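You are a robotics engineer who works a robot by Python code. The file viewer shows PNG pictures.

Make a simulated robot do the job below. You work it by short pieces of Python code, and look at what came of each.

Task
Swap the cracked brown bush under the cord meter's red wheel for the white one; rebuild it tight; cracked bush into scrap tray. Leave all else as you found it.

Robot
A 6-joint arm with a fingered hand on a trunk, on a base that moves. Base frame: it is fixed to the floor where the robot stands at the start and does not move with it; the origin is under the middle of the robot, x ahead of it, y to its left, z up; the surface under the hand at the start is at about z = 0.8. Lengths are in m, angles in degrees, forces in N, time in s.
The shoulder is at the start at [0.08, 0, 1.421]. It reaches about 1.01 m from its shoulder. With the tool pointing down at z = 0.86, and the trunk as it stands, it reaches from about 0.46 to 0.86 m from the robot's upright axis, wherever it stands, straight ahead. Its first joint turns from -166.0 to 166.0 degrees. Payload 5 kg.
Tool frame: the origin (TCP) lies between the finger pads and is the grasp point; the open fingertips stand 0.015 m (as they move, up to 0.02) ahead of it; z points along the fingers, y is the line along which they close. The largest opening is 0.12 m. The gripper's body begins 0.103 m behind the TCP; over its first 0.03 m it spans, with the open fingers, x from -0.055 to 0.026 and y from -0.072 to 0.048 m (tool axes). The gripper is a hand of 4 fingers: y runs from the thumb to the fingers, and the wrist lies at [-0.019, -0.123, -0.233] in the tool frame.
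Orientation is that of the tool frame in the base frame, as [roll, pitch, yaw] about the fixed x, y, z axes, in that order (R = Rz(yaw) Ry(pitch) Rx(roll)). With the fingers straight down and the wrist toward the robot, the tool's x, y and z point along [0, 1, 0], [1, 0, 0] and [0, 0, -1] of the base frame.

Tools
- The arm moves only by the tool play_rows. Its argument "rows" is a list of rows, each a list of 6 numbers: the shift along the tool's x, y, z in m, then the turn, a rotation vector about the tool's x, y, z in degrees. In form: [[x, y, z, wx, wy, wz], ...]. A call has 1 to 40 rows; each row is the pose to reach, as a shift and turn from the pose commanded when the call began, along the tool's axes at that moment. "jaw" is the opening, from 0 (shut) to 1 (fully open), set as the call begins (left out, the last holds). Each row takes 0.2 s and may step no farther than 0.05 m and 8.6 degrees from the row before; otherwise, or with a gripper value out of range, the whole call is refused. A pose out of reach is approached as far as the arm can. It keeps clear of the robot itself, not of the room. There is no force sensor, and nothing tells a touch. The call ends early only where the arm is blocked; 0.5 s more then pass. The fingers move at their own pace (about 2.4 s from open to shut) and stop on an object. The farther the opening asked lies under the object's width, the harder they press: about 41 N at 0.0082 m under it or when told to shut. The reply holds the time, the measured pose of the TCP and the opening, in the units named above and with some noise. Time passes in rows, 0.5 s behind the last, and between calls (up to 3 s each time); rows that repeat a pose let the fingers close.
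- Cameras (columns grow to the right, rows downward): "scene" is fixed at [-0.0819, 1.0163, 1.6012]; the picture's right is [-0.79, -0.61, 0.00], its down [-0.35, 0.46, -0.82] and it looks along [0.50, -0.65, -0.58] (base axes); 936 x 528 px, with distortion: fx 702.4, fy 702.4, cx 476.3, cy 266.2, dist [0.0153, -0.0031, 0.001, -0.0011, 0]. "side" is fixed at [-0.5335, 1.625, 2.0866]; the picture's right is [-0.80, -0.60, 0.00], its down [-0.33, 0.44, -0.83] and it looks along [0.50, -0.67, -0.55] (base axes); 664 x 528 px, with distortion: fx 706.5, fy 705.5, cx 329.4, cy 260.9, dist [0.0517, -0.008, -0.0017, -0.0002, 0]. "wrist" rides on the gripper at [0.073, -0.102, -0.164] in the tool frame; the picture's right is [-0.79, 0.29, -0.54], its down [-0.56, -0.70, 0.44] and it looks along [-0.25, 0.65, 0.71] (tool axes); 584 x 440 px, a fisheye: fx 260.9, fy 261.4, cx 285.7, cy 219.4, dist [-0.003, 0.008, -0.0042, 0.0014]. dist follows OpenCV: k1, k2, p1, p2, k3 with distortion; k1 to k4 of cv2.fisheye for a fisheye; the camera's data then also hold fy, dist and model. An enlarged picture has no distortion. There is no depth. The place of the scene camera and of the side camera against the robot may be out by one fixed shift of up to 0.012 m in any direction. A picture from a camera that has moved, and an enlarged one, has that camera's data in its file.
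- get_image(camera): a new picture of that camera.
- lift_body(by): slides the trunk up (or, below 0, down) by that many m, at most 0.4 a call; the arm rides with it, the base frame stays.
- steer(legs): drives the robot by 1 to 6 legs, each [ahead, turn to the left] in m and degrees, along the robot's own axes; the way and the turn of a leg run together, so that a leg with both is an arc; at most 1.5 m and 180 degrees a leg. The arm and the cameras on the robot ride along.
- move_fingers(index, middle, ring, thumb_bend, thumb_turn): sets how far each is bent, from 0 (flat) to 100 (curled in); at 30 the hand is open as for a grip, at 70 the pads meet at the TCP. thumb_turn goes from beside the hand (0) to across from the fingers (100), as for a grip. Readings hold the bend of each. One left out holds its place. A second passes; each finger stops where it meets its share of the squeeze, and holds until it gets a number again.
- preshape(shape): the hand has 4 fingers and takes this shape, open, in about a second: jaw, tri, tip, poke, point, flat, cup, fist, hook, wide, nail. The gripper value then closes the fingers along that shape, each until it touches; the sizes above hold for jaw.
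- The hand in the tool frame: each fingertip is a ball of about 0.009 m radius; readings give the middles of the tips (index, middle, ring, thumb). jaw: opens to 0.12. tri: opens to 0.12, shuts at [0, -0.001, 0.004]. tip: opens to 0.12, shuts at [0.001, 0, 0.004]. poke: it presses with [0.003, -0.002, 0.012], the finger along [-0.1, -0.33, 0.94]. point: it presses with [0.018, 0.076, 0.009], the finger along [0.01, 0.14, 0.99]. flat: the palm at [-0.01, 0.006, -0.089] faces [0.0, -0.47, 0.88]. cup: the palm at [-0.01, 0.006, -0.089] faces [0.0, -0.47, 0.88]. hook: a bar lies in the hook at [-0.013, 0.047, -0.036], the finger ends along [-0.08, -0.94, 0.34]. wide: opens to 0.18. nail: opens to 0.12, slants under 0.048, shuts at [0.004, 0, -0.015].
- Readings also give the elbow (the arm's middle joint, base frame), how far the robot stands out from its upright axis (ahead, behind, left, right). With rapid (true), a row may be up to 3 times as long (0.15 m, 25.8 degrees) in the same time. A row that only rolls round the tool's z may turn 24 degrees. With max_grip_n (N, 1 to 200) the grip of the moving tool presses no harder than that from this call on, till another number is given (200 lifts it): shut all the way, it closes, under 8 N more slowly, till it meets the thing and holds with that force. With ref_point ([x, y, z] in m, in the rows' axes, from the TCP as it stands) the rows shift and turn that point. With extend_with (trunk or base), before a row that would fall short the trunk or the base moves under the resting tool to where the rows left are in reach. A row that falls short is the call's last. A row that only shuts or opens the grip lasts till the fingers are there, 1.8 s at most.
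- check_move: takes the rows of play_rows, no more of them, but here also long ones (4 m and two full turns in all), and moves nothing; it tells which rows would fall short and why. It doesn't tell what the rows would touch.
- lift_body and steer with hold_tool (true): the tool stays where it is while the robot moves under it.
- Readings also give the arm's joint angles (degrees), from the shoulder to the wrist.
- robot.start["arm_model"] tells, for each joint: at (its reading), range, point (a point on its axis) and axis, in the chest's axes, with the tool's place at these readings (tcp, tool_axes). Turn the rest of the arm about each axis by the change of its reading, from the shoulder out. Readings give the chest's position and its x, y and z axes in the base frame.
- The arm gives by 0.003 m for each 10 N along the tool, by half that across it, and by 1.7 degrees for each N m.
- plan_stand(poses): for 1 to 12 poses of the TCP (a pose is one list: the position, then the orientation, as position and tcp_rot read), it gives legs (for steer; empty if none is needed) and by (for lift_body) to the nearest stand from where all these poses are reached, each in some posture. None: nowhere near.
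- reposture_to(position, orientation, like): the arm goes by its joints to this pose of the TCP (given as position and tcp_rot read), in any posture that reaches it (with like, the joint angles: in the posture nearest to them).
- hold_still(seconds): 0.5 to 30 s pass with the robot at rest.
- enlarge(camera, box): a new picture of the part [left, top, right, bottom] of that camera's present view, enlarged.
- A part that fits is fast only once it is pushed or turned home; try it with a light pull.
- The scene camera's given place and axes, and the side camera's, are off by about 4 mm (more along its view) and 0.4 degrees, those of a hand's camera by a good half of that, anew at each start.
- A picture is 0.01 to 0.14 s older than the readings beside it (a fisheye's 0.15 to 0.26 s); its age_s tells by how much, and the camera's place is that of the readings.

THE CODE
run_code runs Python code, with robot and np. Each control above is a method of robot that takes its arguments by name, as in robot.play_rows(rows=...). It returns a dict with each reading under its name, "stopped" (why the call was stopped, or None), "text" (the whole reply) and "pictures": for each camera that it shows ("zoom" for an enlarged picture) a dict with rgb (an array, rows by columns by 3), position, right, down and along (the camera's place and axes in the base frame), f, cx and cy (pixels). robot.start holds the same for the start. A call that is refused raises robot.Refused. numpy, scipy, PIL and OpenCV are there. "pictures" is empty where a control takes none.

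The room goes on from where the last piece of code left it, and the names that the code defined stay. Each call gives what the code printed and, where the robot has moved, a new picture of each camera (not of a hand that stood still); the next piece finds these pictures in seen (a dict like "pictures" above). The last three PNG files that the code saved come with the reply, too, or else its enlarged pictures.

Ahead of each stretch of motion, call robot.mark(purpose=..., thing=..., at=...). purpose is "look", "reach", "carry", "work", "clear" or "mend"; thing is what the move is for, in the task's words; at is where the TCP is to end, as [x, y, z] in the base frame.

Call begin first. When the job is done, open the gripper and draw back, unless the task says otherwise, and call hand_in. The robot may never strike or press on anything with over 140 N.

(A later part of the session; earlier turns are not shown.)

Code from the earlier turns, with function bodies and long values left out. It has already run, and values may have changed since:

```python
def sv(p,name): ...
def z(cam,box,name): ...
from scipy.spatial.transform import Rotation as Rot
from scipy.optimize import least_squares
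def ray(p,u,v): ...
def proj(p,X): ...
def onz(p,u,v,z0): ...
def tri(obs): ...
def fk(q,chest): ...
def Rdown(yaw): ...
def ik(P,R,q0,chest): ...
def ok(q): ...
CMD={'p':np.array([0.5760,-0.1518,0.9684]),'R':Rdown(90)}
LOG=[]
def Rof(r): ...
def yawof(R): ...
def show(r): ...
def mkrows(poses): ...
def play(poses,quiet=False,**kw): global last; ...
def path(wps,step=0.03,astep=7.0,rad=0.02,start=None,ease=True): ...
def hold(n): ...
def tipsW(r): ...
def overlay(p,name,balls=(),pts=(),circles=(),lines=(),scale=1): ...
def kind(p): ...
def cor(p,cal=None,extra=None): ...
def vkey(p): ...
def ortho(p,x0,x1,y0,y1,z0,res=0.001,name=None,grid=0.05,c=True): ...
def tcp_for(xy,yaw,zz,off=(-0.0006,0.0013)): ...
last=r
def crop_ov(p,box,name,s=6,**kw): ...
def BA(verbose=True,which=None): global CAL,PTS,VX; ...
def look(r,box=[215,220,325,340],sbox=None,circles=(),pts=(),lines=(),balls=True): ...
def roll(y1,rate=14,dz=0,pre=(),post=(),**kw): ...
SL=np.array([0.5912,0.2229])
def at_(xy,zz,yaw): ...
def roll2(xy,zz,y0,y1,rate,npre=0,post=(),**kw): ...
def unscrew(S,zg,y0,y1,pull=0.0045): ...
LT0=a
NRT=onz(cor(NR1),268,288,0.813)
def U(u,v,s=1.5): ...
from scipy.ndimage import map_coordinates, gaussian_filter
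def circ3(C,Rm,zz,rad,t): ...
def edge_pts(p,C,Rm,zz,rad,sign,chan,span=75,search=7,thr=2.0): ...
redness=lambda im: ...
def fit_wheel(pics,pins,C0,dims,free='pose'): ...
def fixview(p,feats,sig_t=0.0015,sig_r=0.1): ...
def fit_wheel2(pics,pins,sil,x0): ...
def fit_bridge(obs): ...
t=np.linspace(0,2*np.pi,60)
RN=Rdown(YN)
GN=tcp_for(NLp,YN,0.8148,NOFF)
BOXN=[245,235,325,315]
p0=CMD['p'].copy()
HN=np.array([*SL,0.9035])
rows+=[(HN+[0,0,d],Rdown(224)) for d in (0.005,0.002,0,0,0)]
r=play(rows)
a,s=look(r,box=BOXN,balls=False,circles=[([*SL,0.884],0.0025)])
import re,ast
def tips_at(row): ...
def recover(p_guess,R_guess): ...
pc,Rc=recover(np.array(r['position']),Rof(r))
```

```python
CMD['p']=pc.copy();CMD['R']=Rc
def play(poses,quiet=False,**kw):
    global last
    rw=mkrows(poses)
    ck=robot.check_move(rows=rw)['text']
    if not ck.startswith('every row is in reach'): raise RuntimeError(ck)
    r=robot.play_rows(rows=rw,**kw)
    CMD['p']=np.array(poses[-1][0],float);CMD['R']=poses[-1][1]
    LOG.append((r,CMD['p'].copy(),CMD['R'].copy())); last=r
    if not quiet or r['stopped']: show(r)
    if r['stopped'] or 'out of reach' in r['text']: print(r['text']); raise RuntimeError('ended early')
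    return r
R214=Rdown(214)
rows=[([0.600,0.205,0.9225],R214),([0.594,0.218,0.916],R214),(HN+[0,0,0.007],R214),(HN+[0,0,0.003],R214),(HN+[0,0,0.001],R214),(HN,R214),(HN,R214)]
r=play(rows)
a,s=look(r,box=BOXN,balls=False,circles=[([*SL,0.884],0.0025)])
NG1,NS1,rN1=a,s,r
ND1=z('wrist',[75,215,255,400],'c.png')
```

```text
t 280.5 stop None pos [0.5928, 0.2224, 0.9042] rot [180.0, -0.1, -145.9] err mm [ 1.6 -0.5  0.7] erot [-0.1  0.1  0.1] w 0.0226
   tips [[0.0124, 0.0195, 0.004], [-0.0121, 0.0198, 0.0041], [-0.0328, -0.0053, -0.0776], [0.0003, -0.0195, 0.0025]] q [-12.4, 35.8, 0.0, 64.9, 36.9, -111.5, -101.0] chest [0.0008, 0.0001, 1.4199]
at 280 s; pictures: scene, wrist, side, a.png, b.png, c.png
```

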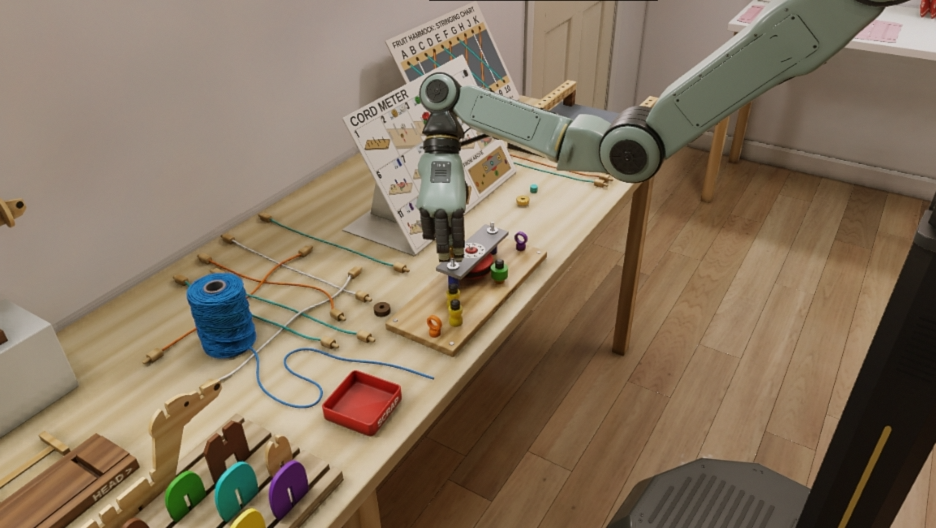

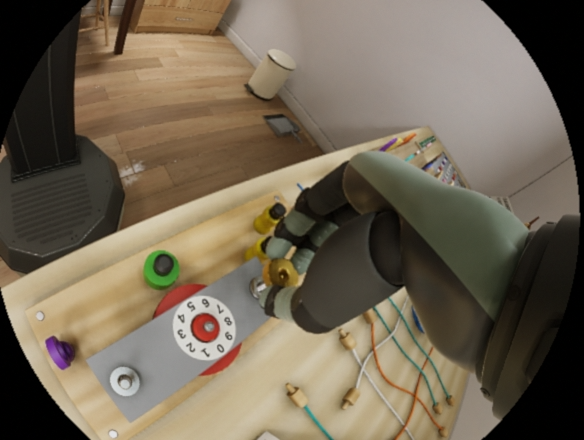

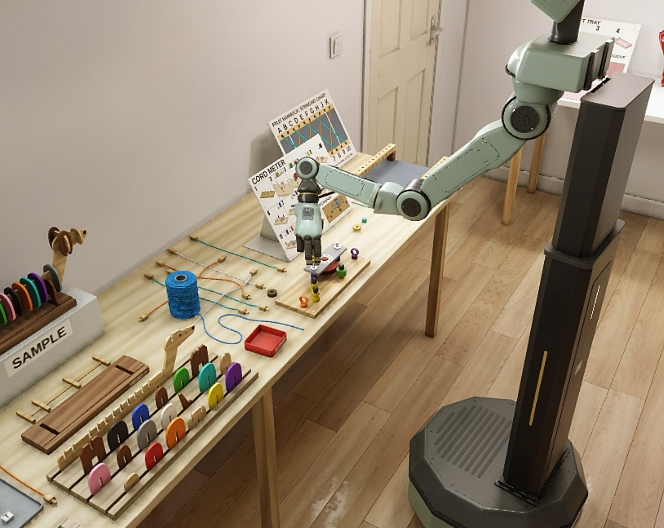

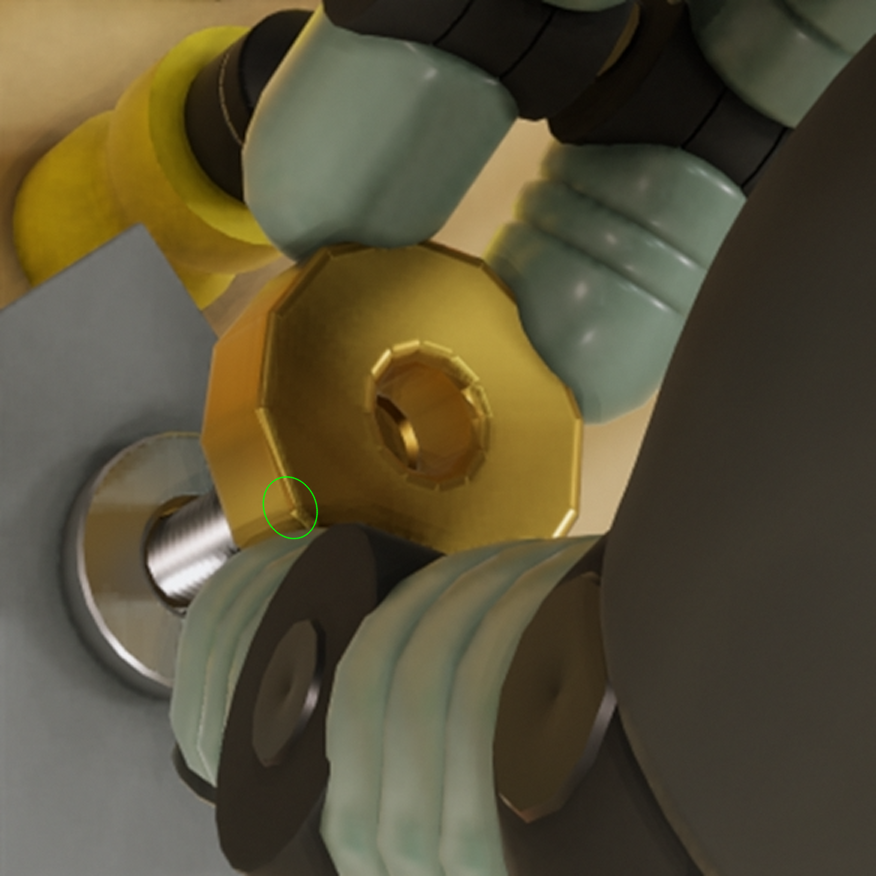

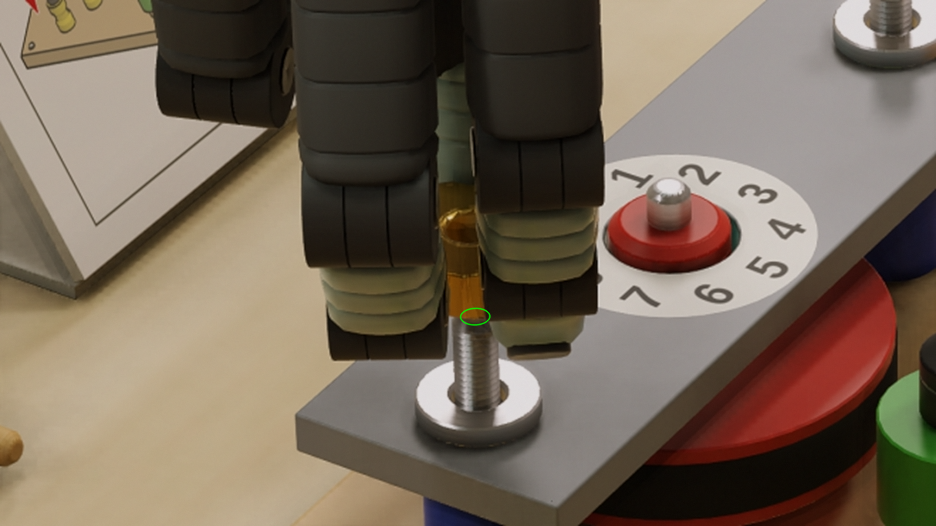

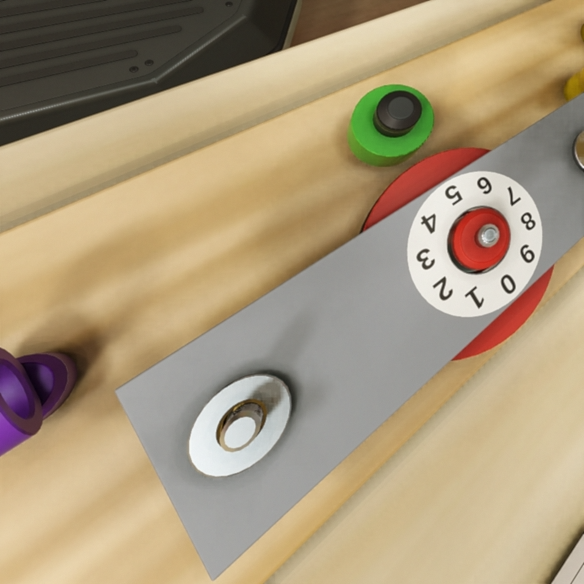

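```python
def fit_nut(p,top,bot,hole,C0,extra=(),dims=(0.0150,0.0080),freedims=False,fixC=False,scale=1.5):
    q=cor(p)
    def model(x):
        Rm=Rot.from_rotvec([x[3],x[4],0]).as_matrix();t=x[5]+np.arange(12)*np.pi/6
        return circ3(x[:3],Rm,-0.0005,x[6],t),circ3(x[:3],Rm,-0.0005-x[7],x[6],t),Rm
    idx=([] if fixC else [0,1,2])+[3,4,5]+([6,7] if freedims else [])
    best=None
    for a0 in np.radians([0,10,20]):
        x=np.r_[C0,0,0,a0,dims]
        def f(y):
            xx=x.copy();xx[idx]=y;Tt,Bb,Rm=model(xx);res=[]
            for pts,M in ((top,Tt),(bot,Bb)):
                P=proj(q,M)
                for uv in pts:
                    d=P-U(*uv,scale);res+=list(d[np.argmin((d**2).sum(1))])
            res+=list(2*(proj(q,xx[:3])[0]-U(*hole,scale)))
            for pp,u,v,w in extra: res+=list(w*(proj(cor(pp),xx[:3])[0]-[u,v]))
            return np.array(res)
        s_=least_squares(f,x[idx],x_scale=0.001,loss='soft_l1');x[idx]=s_.x
        if best is None or s_.cost<best[0]: best=(s_.cost,x.copy(),np.sqrt(np.mean(s_.fun**2)))
    x=best[1];Tt,Bb,Rm=model(x)
    print('top',x[:3],'tilt',np.round(np.degrees(x[3:5]),1),'corner angle',round(np.degrees(x[5])%30,1),'dims',x[6:],'rms px',round(best[2],2))
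    return x,Rm,[np.r_[Tt,Tt[:1]],np.r_[Bb,Bb[:1]]]
C=onz(cor(LT0),*U(420,413),0.8806)
x0,_,L=fit_nut(LT0,[(341,229),(427,231),(503,277),(558,358),(578,455),(557,547),(495,604),(408,609),(322,564),(256,472),(244,368),(270,277)],[(219,313),(189,402),(203,504),(262,594),(350,638)],(420,413),C,freedims=True,fixC=True)
ND=tuple(x0[6:]);angL0=np.degrees(x0[5])%30
overlay(cor(LT0),'c.png',lines=L,scale=1.5)
st=[(ND1,PTS['cap'],400,104),(ND1,PTS['studR'],240,432),(ND1,PTS['brFR'],116,390),(ND1,PTS['brBR'],212,578),(NG1,PTS['brFL'],*U(141,225))]
NG1f=fixview(NG1,st)
xn,Rm,L=fit_nut(NG1f,[(427,241),(487,262),(582,420),(578,512),(270,313),(256,408),(293,515)],[(217,342),(202,438),(236,545)],(429,416),np.array([*SL,0.901]),extra=[(NS1,463,227,1.0)],dims=ND)
mouth=xn[:3]+Rm@[0,0,-0.013];print('mouth off',(mouth-[*SL,0.884])*1000)
overlay(cor(NG1f),'a.png',lines=L,circles=[([*SL,0.867],0.004),([*SL,0.867],0.011)],scale=1.5);overlay(cor(NS1),'b.png',lines=L+[circ3(xn[:3],Rm,0,0.0052,t)])
```

```text
top [0.5903 0.2212 0.8806] tilt [-0.2 -0.8] corner angle 6.1 dims [0.0151 0.0084] rms px 1.19
view fix mm [ 0.18 -0.41 -1.6 ] deg [ 0.11 -0.07  0.02] rms 2.1469704527408457
top [0.5906 0.2243 0.903 ] tilt [-0.4  2. ] corner angle 3.6 dims [0.0151 0.0084] rms px 4.13
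mouth off [-1.0412  1.3367  6.0177]
at 280 s; pictures: c.png, a.png, b.png
```

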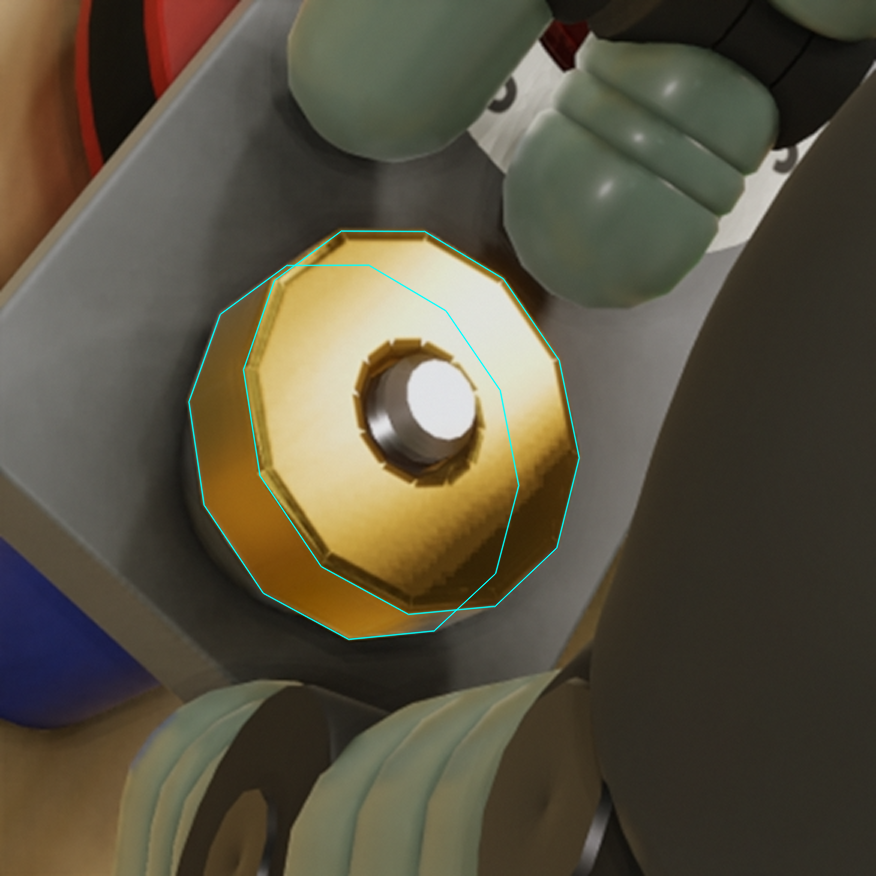

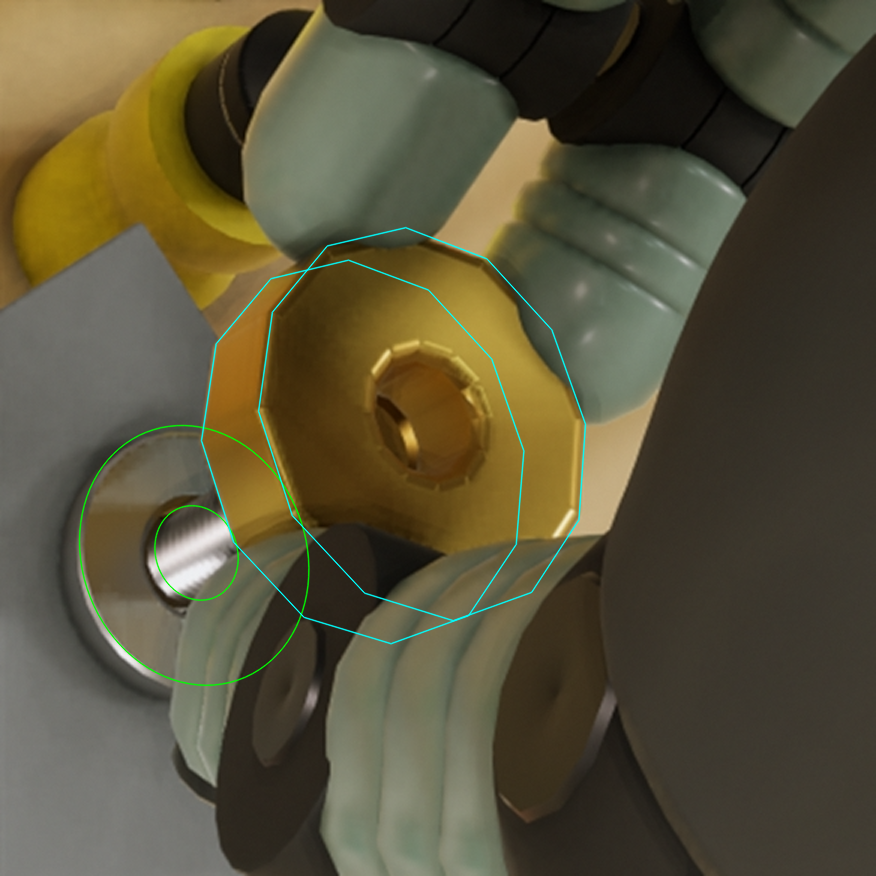

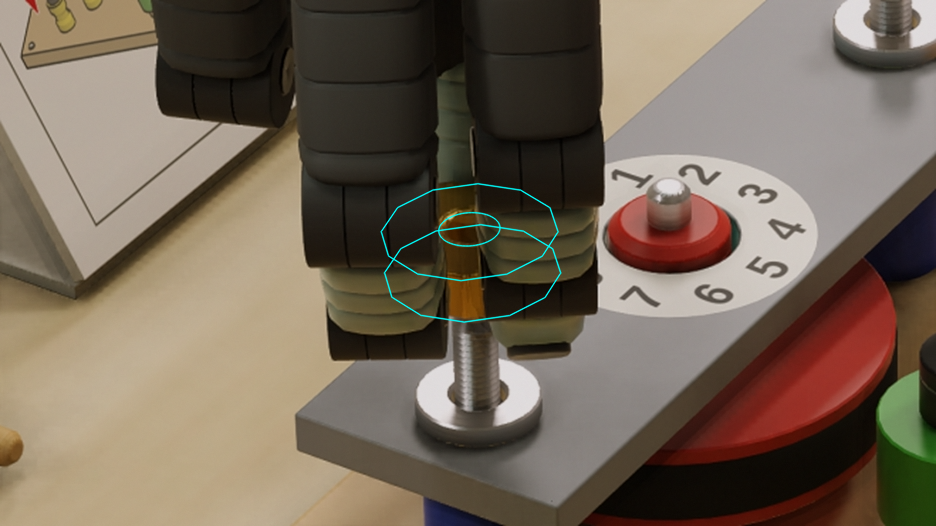

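```python
c2=SL+[0.0003,-0.0016]
r=play([at_(c2,z_,214) for z_ in (0.9025,0.8995,0.8965,0.8935,0.8905,0.888,0.8868)])
a,s=look(r,box=BOXN,balls=False,circles=[([*SL,0.884],0.0025)])
```

```text
t 282.4 stop None pos [0.5916, 0.2218, 0.8871] rot [180.0, -0.1, -145.9] err mm [0.1 0.5 0.3] erot [-0.1  0.1  0.1] w 0.0228
   tips [[0.0116, 0.0191, 0.0039], [-0.0123, 0.0183, 0.0039], [-0.0328, -0.0053, -0.0776], [-0.0005, -0.021, 0.0031]] q [-12.4, 35.7, 0.0, 62.2, 36.3, -109.3, -102.8] chest [0.0009, 0.0, 1.4199]
at 282 s; pictures: scene, wrist, side, a.png, b.png
```

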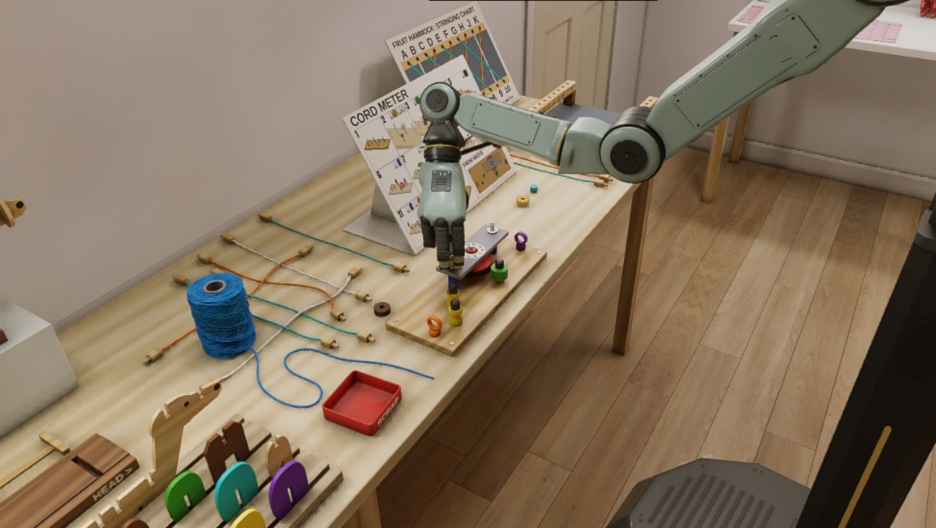

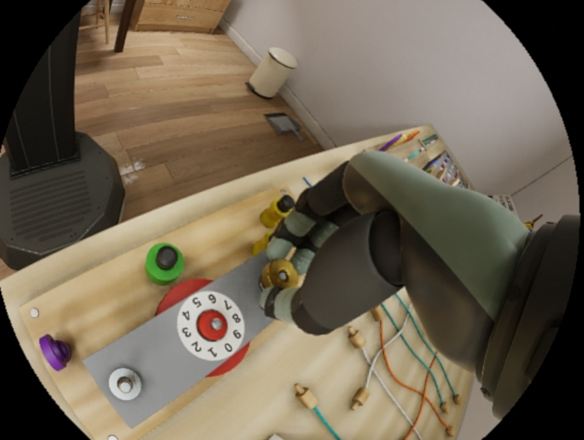

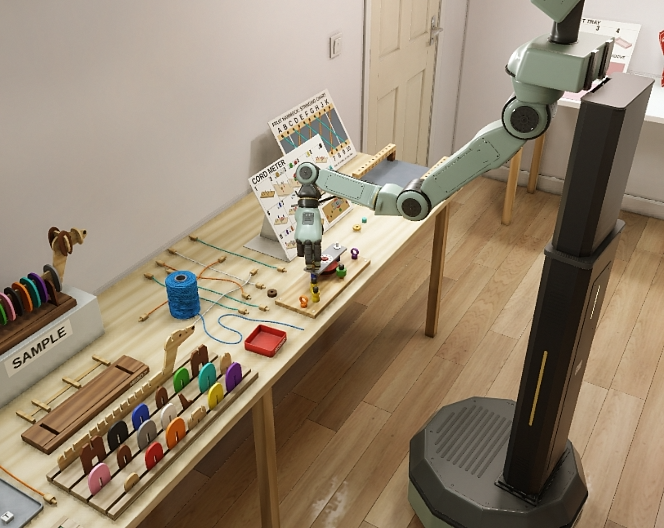

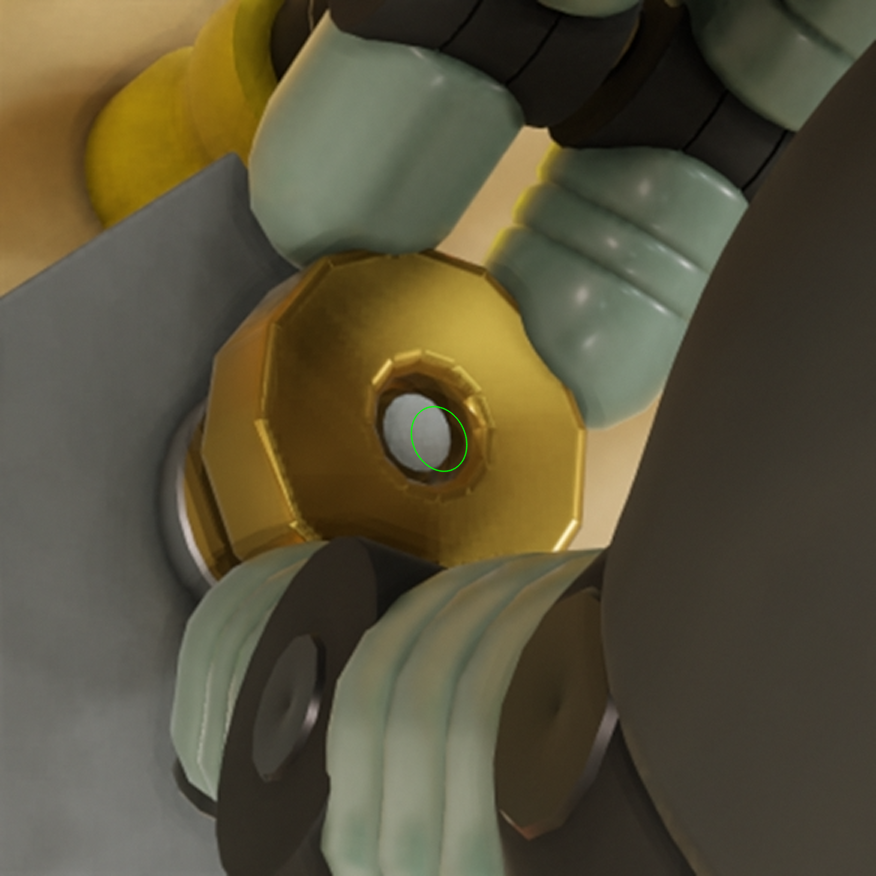

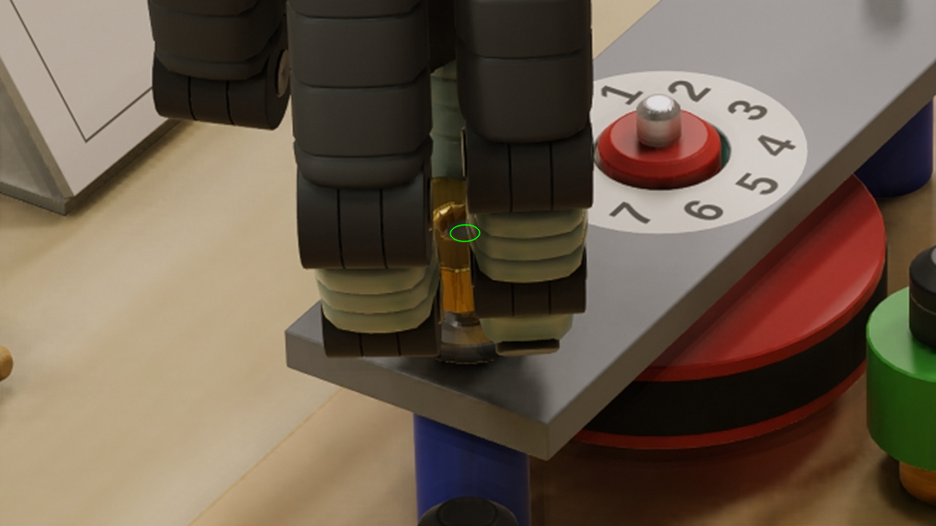

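```python
robot.mark(purpose='work',thing='left thumb nut: screw on',at=[*SL,0.881])
def screw(S,zg,y0,y1,press=0.001,jaw=0.165,rate=15):
    ycur=yawof(CMD['R']); ycur=ycur+360 if ycur<-90 else ycur
    if abs(ycur-y0)>1:
        r=roll2(S,zg,ycur,y0,19,npre=[at_(S,zg,ycur)]*2,jaw=0.33,quiet=True)
    return roll2(S,zg-press,y0,y1,rate,npre=[at_(S,zg,y0)]*2+[at_(S,zg-press,y0)],jaw=jaw)
r=roll2(SL,0.8848,214,18,14,npre=[at_(SL,0.8848,214)]); onL=196
c=z('wrist',BOXN,'c.png')
r=screw(SL,0.8855,224,18); onL+=206
a,s=look(r,box=BOXN,balls=False)
```

```text
Traceback (most recent call last):
  File "code83", line 8, in <module>
    r=roll2(SL,0.8848,214,18,14,npre=[at_(SL,0.8848,214)]); onL=196
  File "code34", line 12, in roll2
    return play(pre+[at_(xy,zz,y0+(y1-y0)*c) for c in cs]+list(post),**kw)
  File "code80", line 7, in play
    if not ck.startswith('every row is in reach'): raise RuntimeError(ck)
                                                   ^^^^^^^^^^^^^^^^^^^^^^
RuntimeError: would fall short: row 16, 17 (row 16: joint 5, 6 at its end (1 is at the shoulder); short by 0.002 m and 97.0 degrees; another posture of the arm reaches the last pose; with extend_with the robot looks for a place from which the rows are in reach)
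fingertips at the last pose, as now bent (base frame): [[0.608, 0.208, 0.881], [0.585, 0.202, 0.881], [0.558, 0.217, 0.962], [0.585, 0.243, 0.882]]
at 282 s; pictures: scene, wrist, side
```

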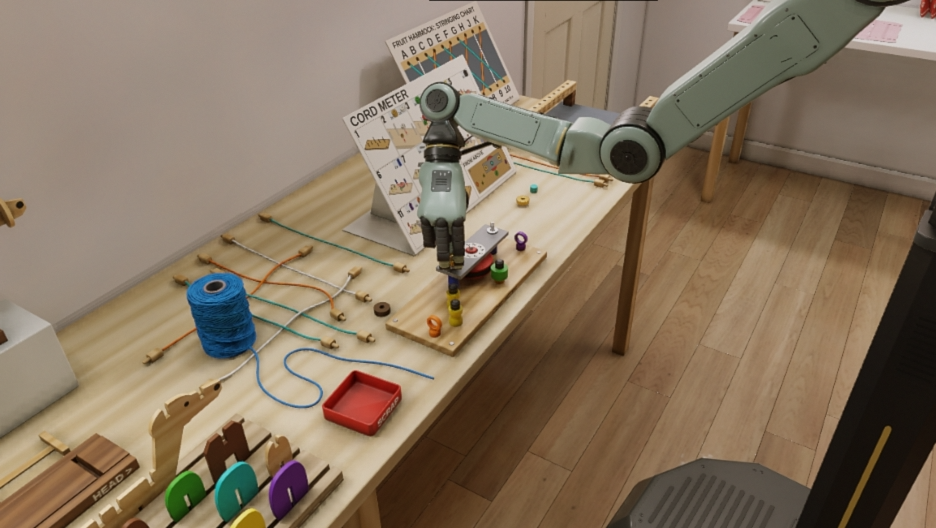

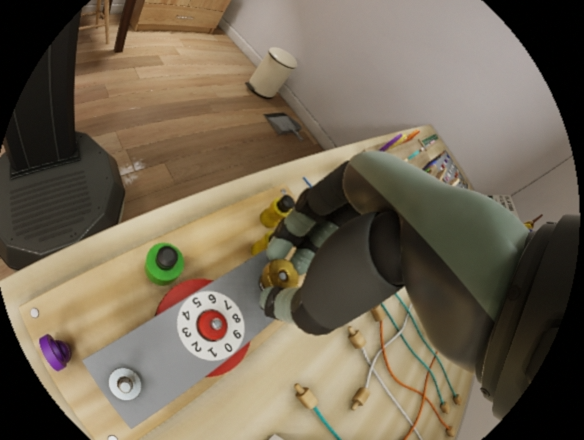

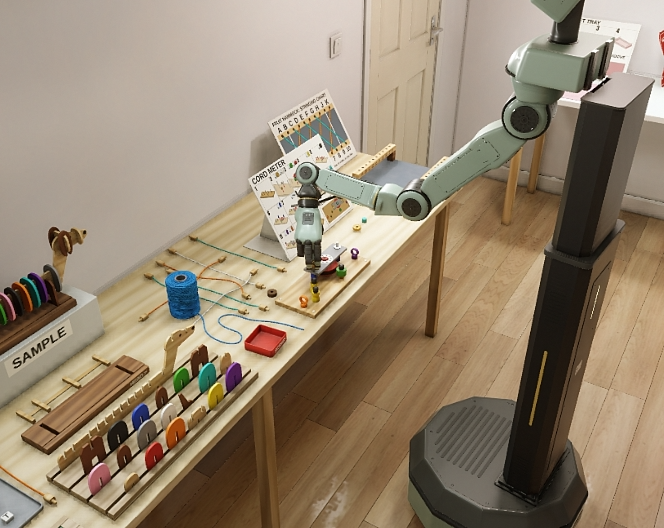

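```python
def mkrows(poses):
    out=[];prev=np.zeros(3)
    for p,R in poses:
        v=np.degrees(Rot.from_matrix(CMD['R'].T@R).as_rotvec());n=np.linalg.norm(v)
        if n>90:
            alt=v*(n-360)/n
            if np.linalg.norm(alt-prev)<np.linalg.norm(v-prev): v=alt
        prev=v;out.append(list(map(float,np.r_[CMD['R'].T@(np.array(p)-CMD['p']),v])))
    return out
r=roll2(SL,0.8848,214,18,14,npre=[at_(SL,0.8848,214)]); onL=196
c=z('wrist',BOXN,'c.png')
r=screw(SL,0.8855,224,18); onL+=206
a,s=look(r,box=BOXN,balls=False)
```

```text
t 286.3 stop None pos [0.592, 0.2228, 0.8866] rot [179.7, -0.3, 18.2] err mm [ 0.8 -0.1  1.8] erot [-0.2 -0.4  0.2] w 0.0232
   tips [[0.0116, 0.0201, 0.0041], [-0.0112, 0.0194, 0.004], [-0.0328, -0.0053, -0.0776], [-0.0005, -0.021, 0.0031]] q [-36.5, 27.8, 0.0, 75.3, -38.3, -111.4, 96.5] chest [0.0007, 0.0001, 1.4199]
t 296.2 stop None pos [0.592, 0.2231, 0.8858] rot [179.7, -0.3, 17.8] err mm [0.8 0.2 1.3] erot [-0.2 -0.4 -0.2] w 0.0232
   tips [[0.0113, 0.0171, 0.004], [-0.0113, 0.0186, 0.0042], [-0.033, -0.0054, -0.0777], [-0.0001, -0.0214, 0.0023]] q [-36.3, 27.9, 0.0, 75.1, -38.0, -111.3, 97.0] chest [0.0009, 0.0005, 1.4199]
at 296 s; pictures: scene, wrist, side, c.png, a.png, b.png
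```

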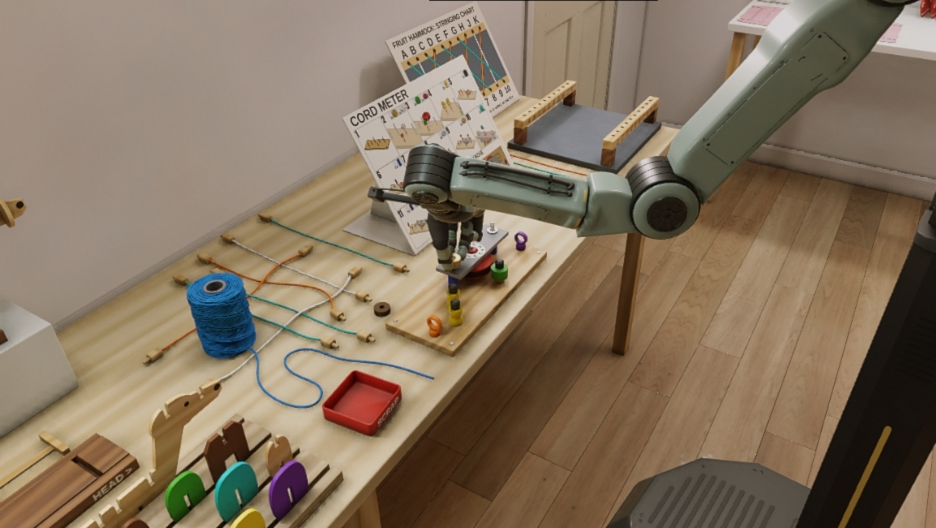

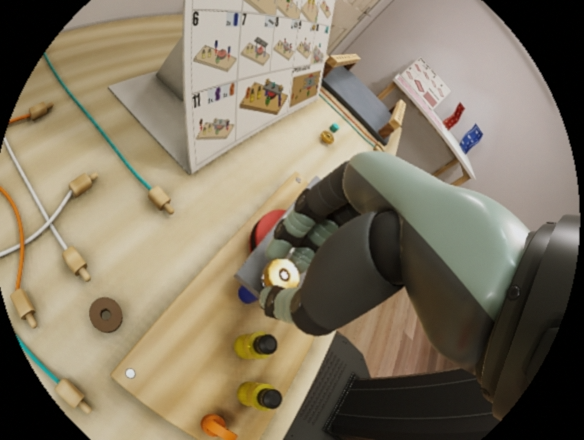

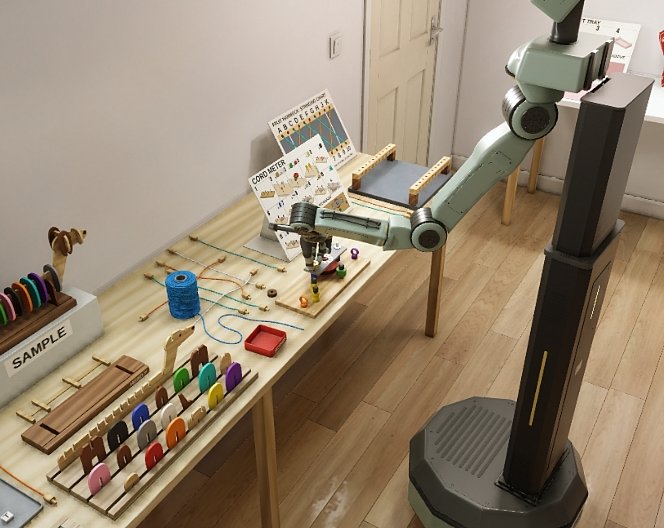

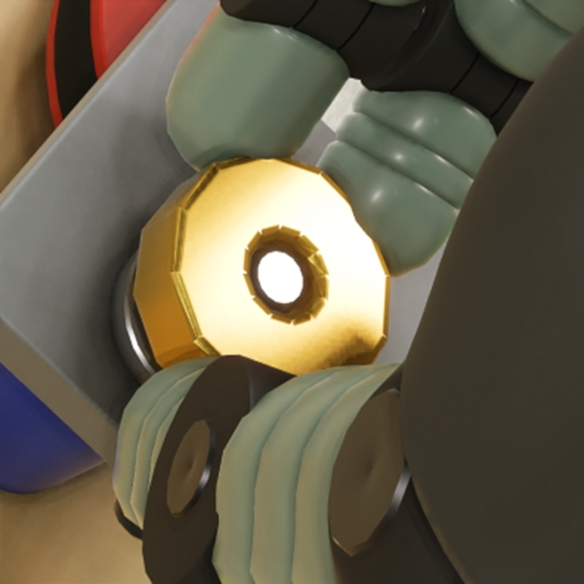

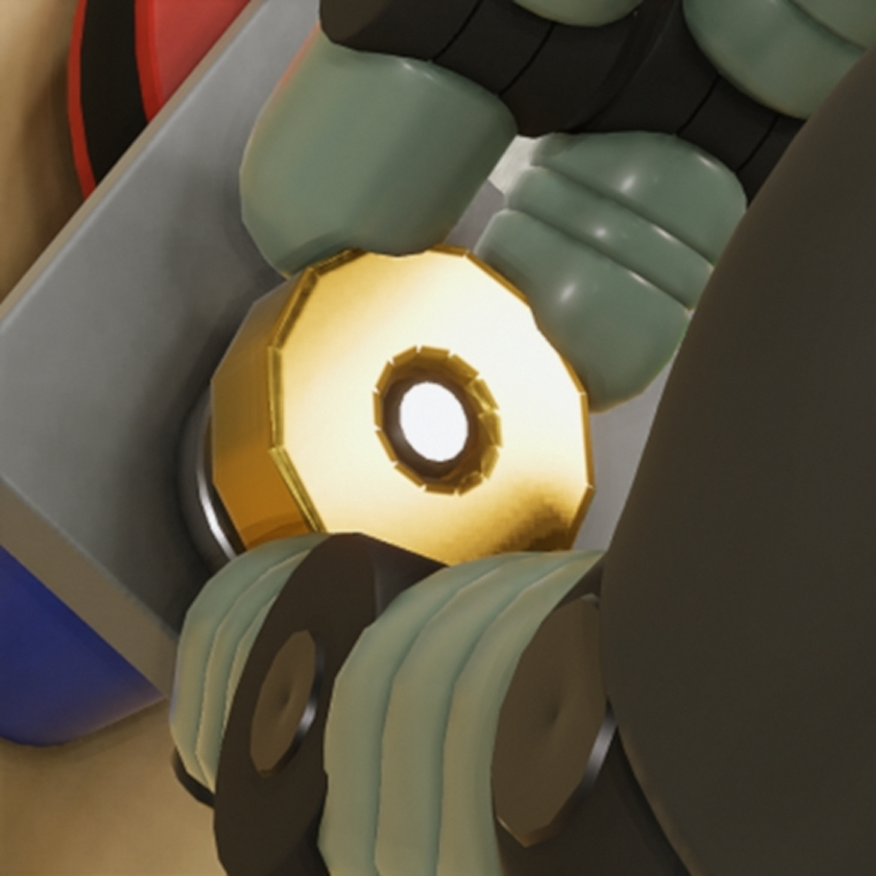

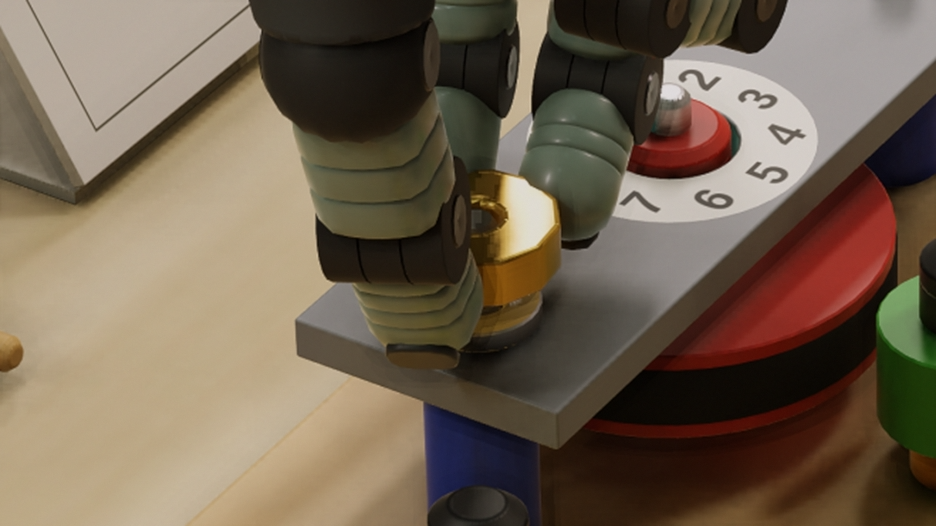

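```python
zg=0.8845
for k in range(5):
    r=screw(SL,zg,224,18,press=0.0005); onL+=206; zg-=0.0007
    if k==3: c=z('wrist',BOXN,'c.png')
print(onL)
a,s=look(r,box=BOXN,balls=False)
```

```text
t 305.6 stop None pos [0.5913, 0.2234, 0.8828] rot [-180.0, -0.1, 17.7] err mm [ 0.1  0.5 -1.2] erot [ 0.  -0.1 -0.3] w 0.0218
   tips [[0.0109, 0.0193, 0.0047], [-0.0106, 0.018, 0.0033], [-0.0328, -0.0049, -0.0784], [-0.0002, -0.0206, 0.0027]] q [-36.3, 27.8, 0.0, 75.2, -37.8, -111.4, 97.0] chest [0.0004, 0.0008, 1.4196]
t 315.2 stop None pos [0.5917, 0.2221, 0.8854] rot [179.8, -0.3, 17.7] err mm [ 0.5 -0.8  2.1] erot [-0.1 -0.3 -0.3] w 0.0197
   tips [[0.012, 0.0173, 0.0048], [-0.0122, 0.0181, 0.004], [-0.0324, -0.0051, -0.0783], [0.0013, -0.0228, 0.0035]] q [-36.3, 27.7, 0.0, 75.2, -37.9, -111.2, 97.1] chest [0.0005, -0.0004, 1.4223]
t 324.7 stop None pos [0.5918, 0.2238, 0.8837] rot [-179.9, 0.1, 17.8] err mm [0.6 0.9 1.1] erot [ 0.1  0.1 -0.2] w 0.0218
   tips [[0.0112, 0.0202, 0.0035], [-0.0106, 0.0189, 0.005], [-0.0332, -0.0068, -0.076], [0.0, -0.0212, 0.0033]] q [-36.3, 27.9, 0.0, 74.8, -37.7, -111.2, 96.9] chest [0.0004, -0.0004, 1.4223]
t 334.5 stop None pos [0.5919, 0.2237, 0.8834] rot [-179.9, -0.3, 17.8] err mm [0.7 0.8 1.5] erot [ 0.2 -0.3 -0.2] w 0.0223
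   tips [[0.0121, 0.0175, 0.0041], [-0.0118, 0.0187, 0.0049], [-0.0331, -0.0048, -0.0777], [0.0008, -0.0208, 0.0031]] q [-36.3, 27.7, 0.0, 75.1, -37.7, -111.1, 97.1] chest [0.0006, -0.0001, 1.4223]
t 344.2 stop None pos [0.5933, 0.2236, 0.8812] rot [179.8, -0.2, 18.0] err mm [2.1 0.7 0. ] erot [-0.1 -0.3 -0. ] w 0.0205
   tips [[0.0112, 0.0177, 0.0055], [-0.0111, 0.0187, 0.0055], [-0.0335, -0.005, -0.0775], [-0.0002, -0.022, 0.0034]] q [-36.3, 27.7, 0.0, 74.8, -37.8, -110.8, 97.1] chest [0.0005, -0.0002, 1.4223]
1432
at 344 s; pictures: scene, wrist, side, c.png, a.png, b.png
```

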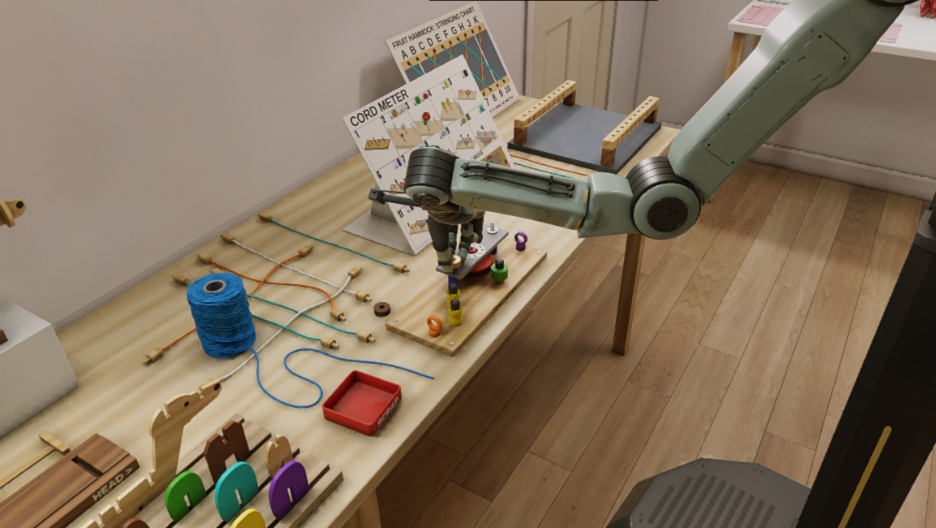

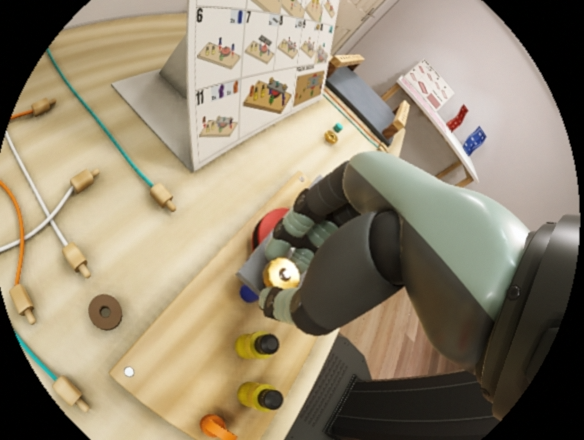

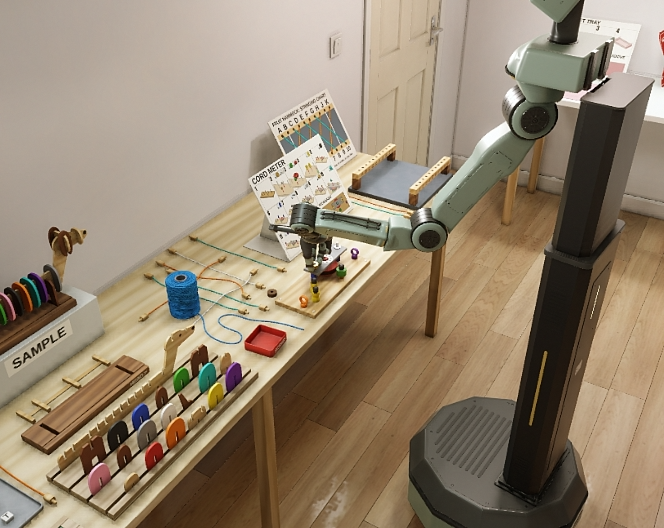

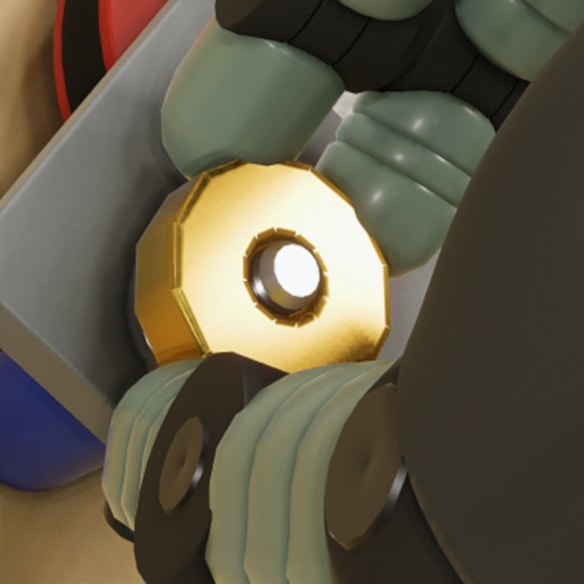

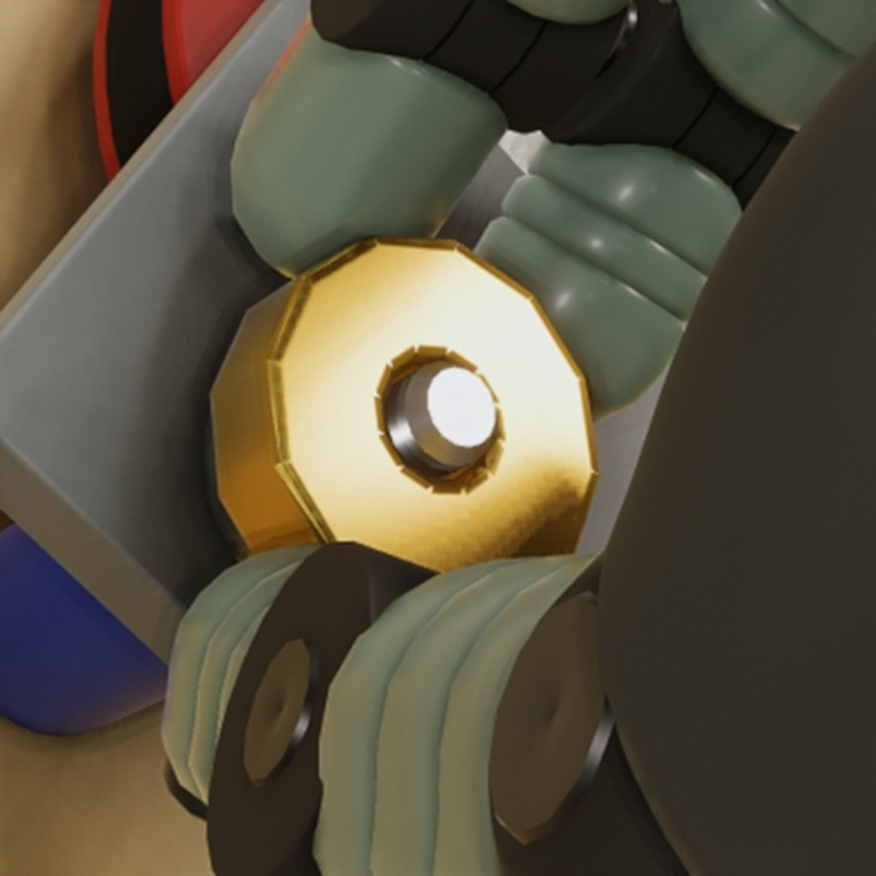

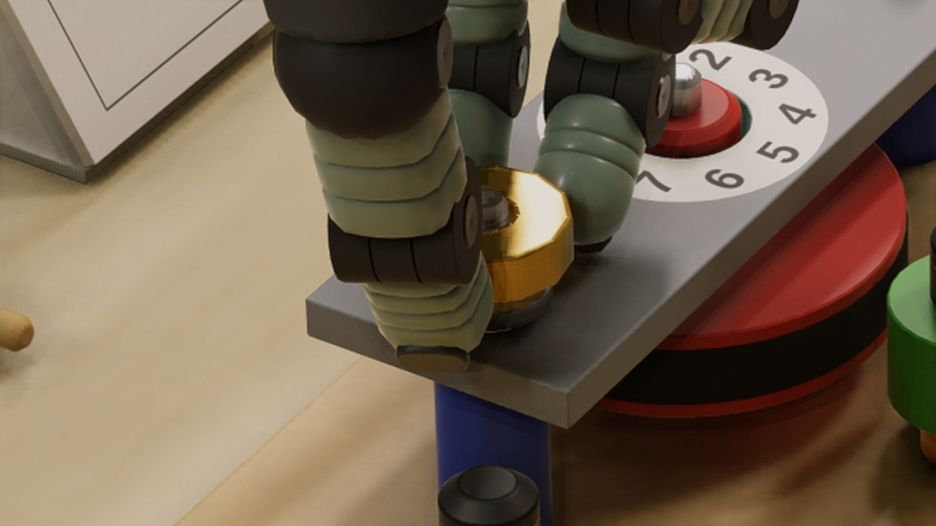

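```python
from scipy.optimize import minimize
def nut_angle(p,S,ztop=0.8806,name=None):
    q=cor(p);im=p['rgb'].astype(float);gold=im[...,0]+0.6*im[...,1]-1.6*im[...,2]
    ch=[gaussian_filter(c,1.0) for c in (gold,im.mean(2))]
    G=[np.gradient(c) for c in ch]
    def outline(x):
        tt=x[2]+np.arange(13)*np.pi/6;C=np.array([S[0]+x[0],S[1]+x[1],ztop])
        return circ3(C,np.eye(3),-0.0005,ND[0],tt),circ3(C,np.eye(3),-0.0005-ND[1],ND[0],tt),C
    def score(x):
        Tt,Bb,C=outline(x);tot=0;v=q['position']-C
        for M,isb in ((Tt,0),(Bb,1)):
            P=proj(q,M);fr=np.linspace(0.05,0.95,10)[:,None]
            for i in range(12):
                if isb and ((M[i]+M[i+1])/2-C)[:2]@v[:2]<0.0003: continue
                e=P[i+1]-P[i];n=np.array([-e[1],e[0]])/np.linalg.norm(e);L=(P[i]+fr*e).T[::-1]
                g=sum(np.abs(map_coordinates(gg[1],L,order=1)*n[0]+map_coordinates(gg[0],L,order=1)*n[1]) for gg in G)
                tot+=np.sqrt(g).mean()
        return -tot
    cand=sorted((score([dx,dy,a_]),dx,dy,a_) for dx in np.arange(-0.003,0.0031,0.0004) for dy in np.arange(-0.003,0.0031,0.0004) for a_ in np.radians([0,7.5,15,22.5]))[:5]
    best=min((minimize(lambda y:score([y[0]/1000,y[1]/1000,np.radians(y[2]*5)]),[c[1]*1000,c[2]*1000,np.degrees(c[3])/5],method='Nelder-Mead',options=dict(xatol=0.01,fatol=0.001,initial_simplex=np.array([c[1]*1000,c[2]*1000,np.degrees(c[3])/5])+np.r_[np.zeros((1,3)),np.diag([0.2,0.2,0.7])])) for c in cand),key=lambda s:s.fun)
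    x=[best.x[0]/1000,best.x[1]/1000,np.radians(best.x[2]*5)]
    if name: overlay(q,name,lines=outline(x)[:2],scale=1.5)
    return round(np.degrees(x[2])%30,1)
print('start tight',nut_angle(LT0,SL),'now',nut_angle(a,SL,name='c.png'))
r=screw(SL,0.881,150,100,press=0,rate=10)
a,s=look(r,box=BOXN,balls=False)
print('after 50',nut_angle(a,SL,name='a.png'))
```

```text
start tight 6.6 now 6.3
t 351.1 stop None pos [0.5905, 0.2227, 0.8815] rot [179.7, -0.2, 99.8] err mm [-0.7 -0.2  0.5] erot [ 0.2 -0.3 -0.2] w 0.0204
   tips [[0.0108, 0.0178, 0.0046], [-0.0112, 0.0181, 0.0045], [-0.0331, -0.006, -0.0773], [-0.0012, -0.0229, 0.0031]] q [-24.9, 9.1, 0.0, 102.5, -9.3, -75.5, 14.5] chest [0.0004, -0.0005, 1.4223]
after 50 16.4
at 351 s; pictures: scene, wrist, side, c.png, b.png, a.png
```

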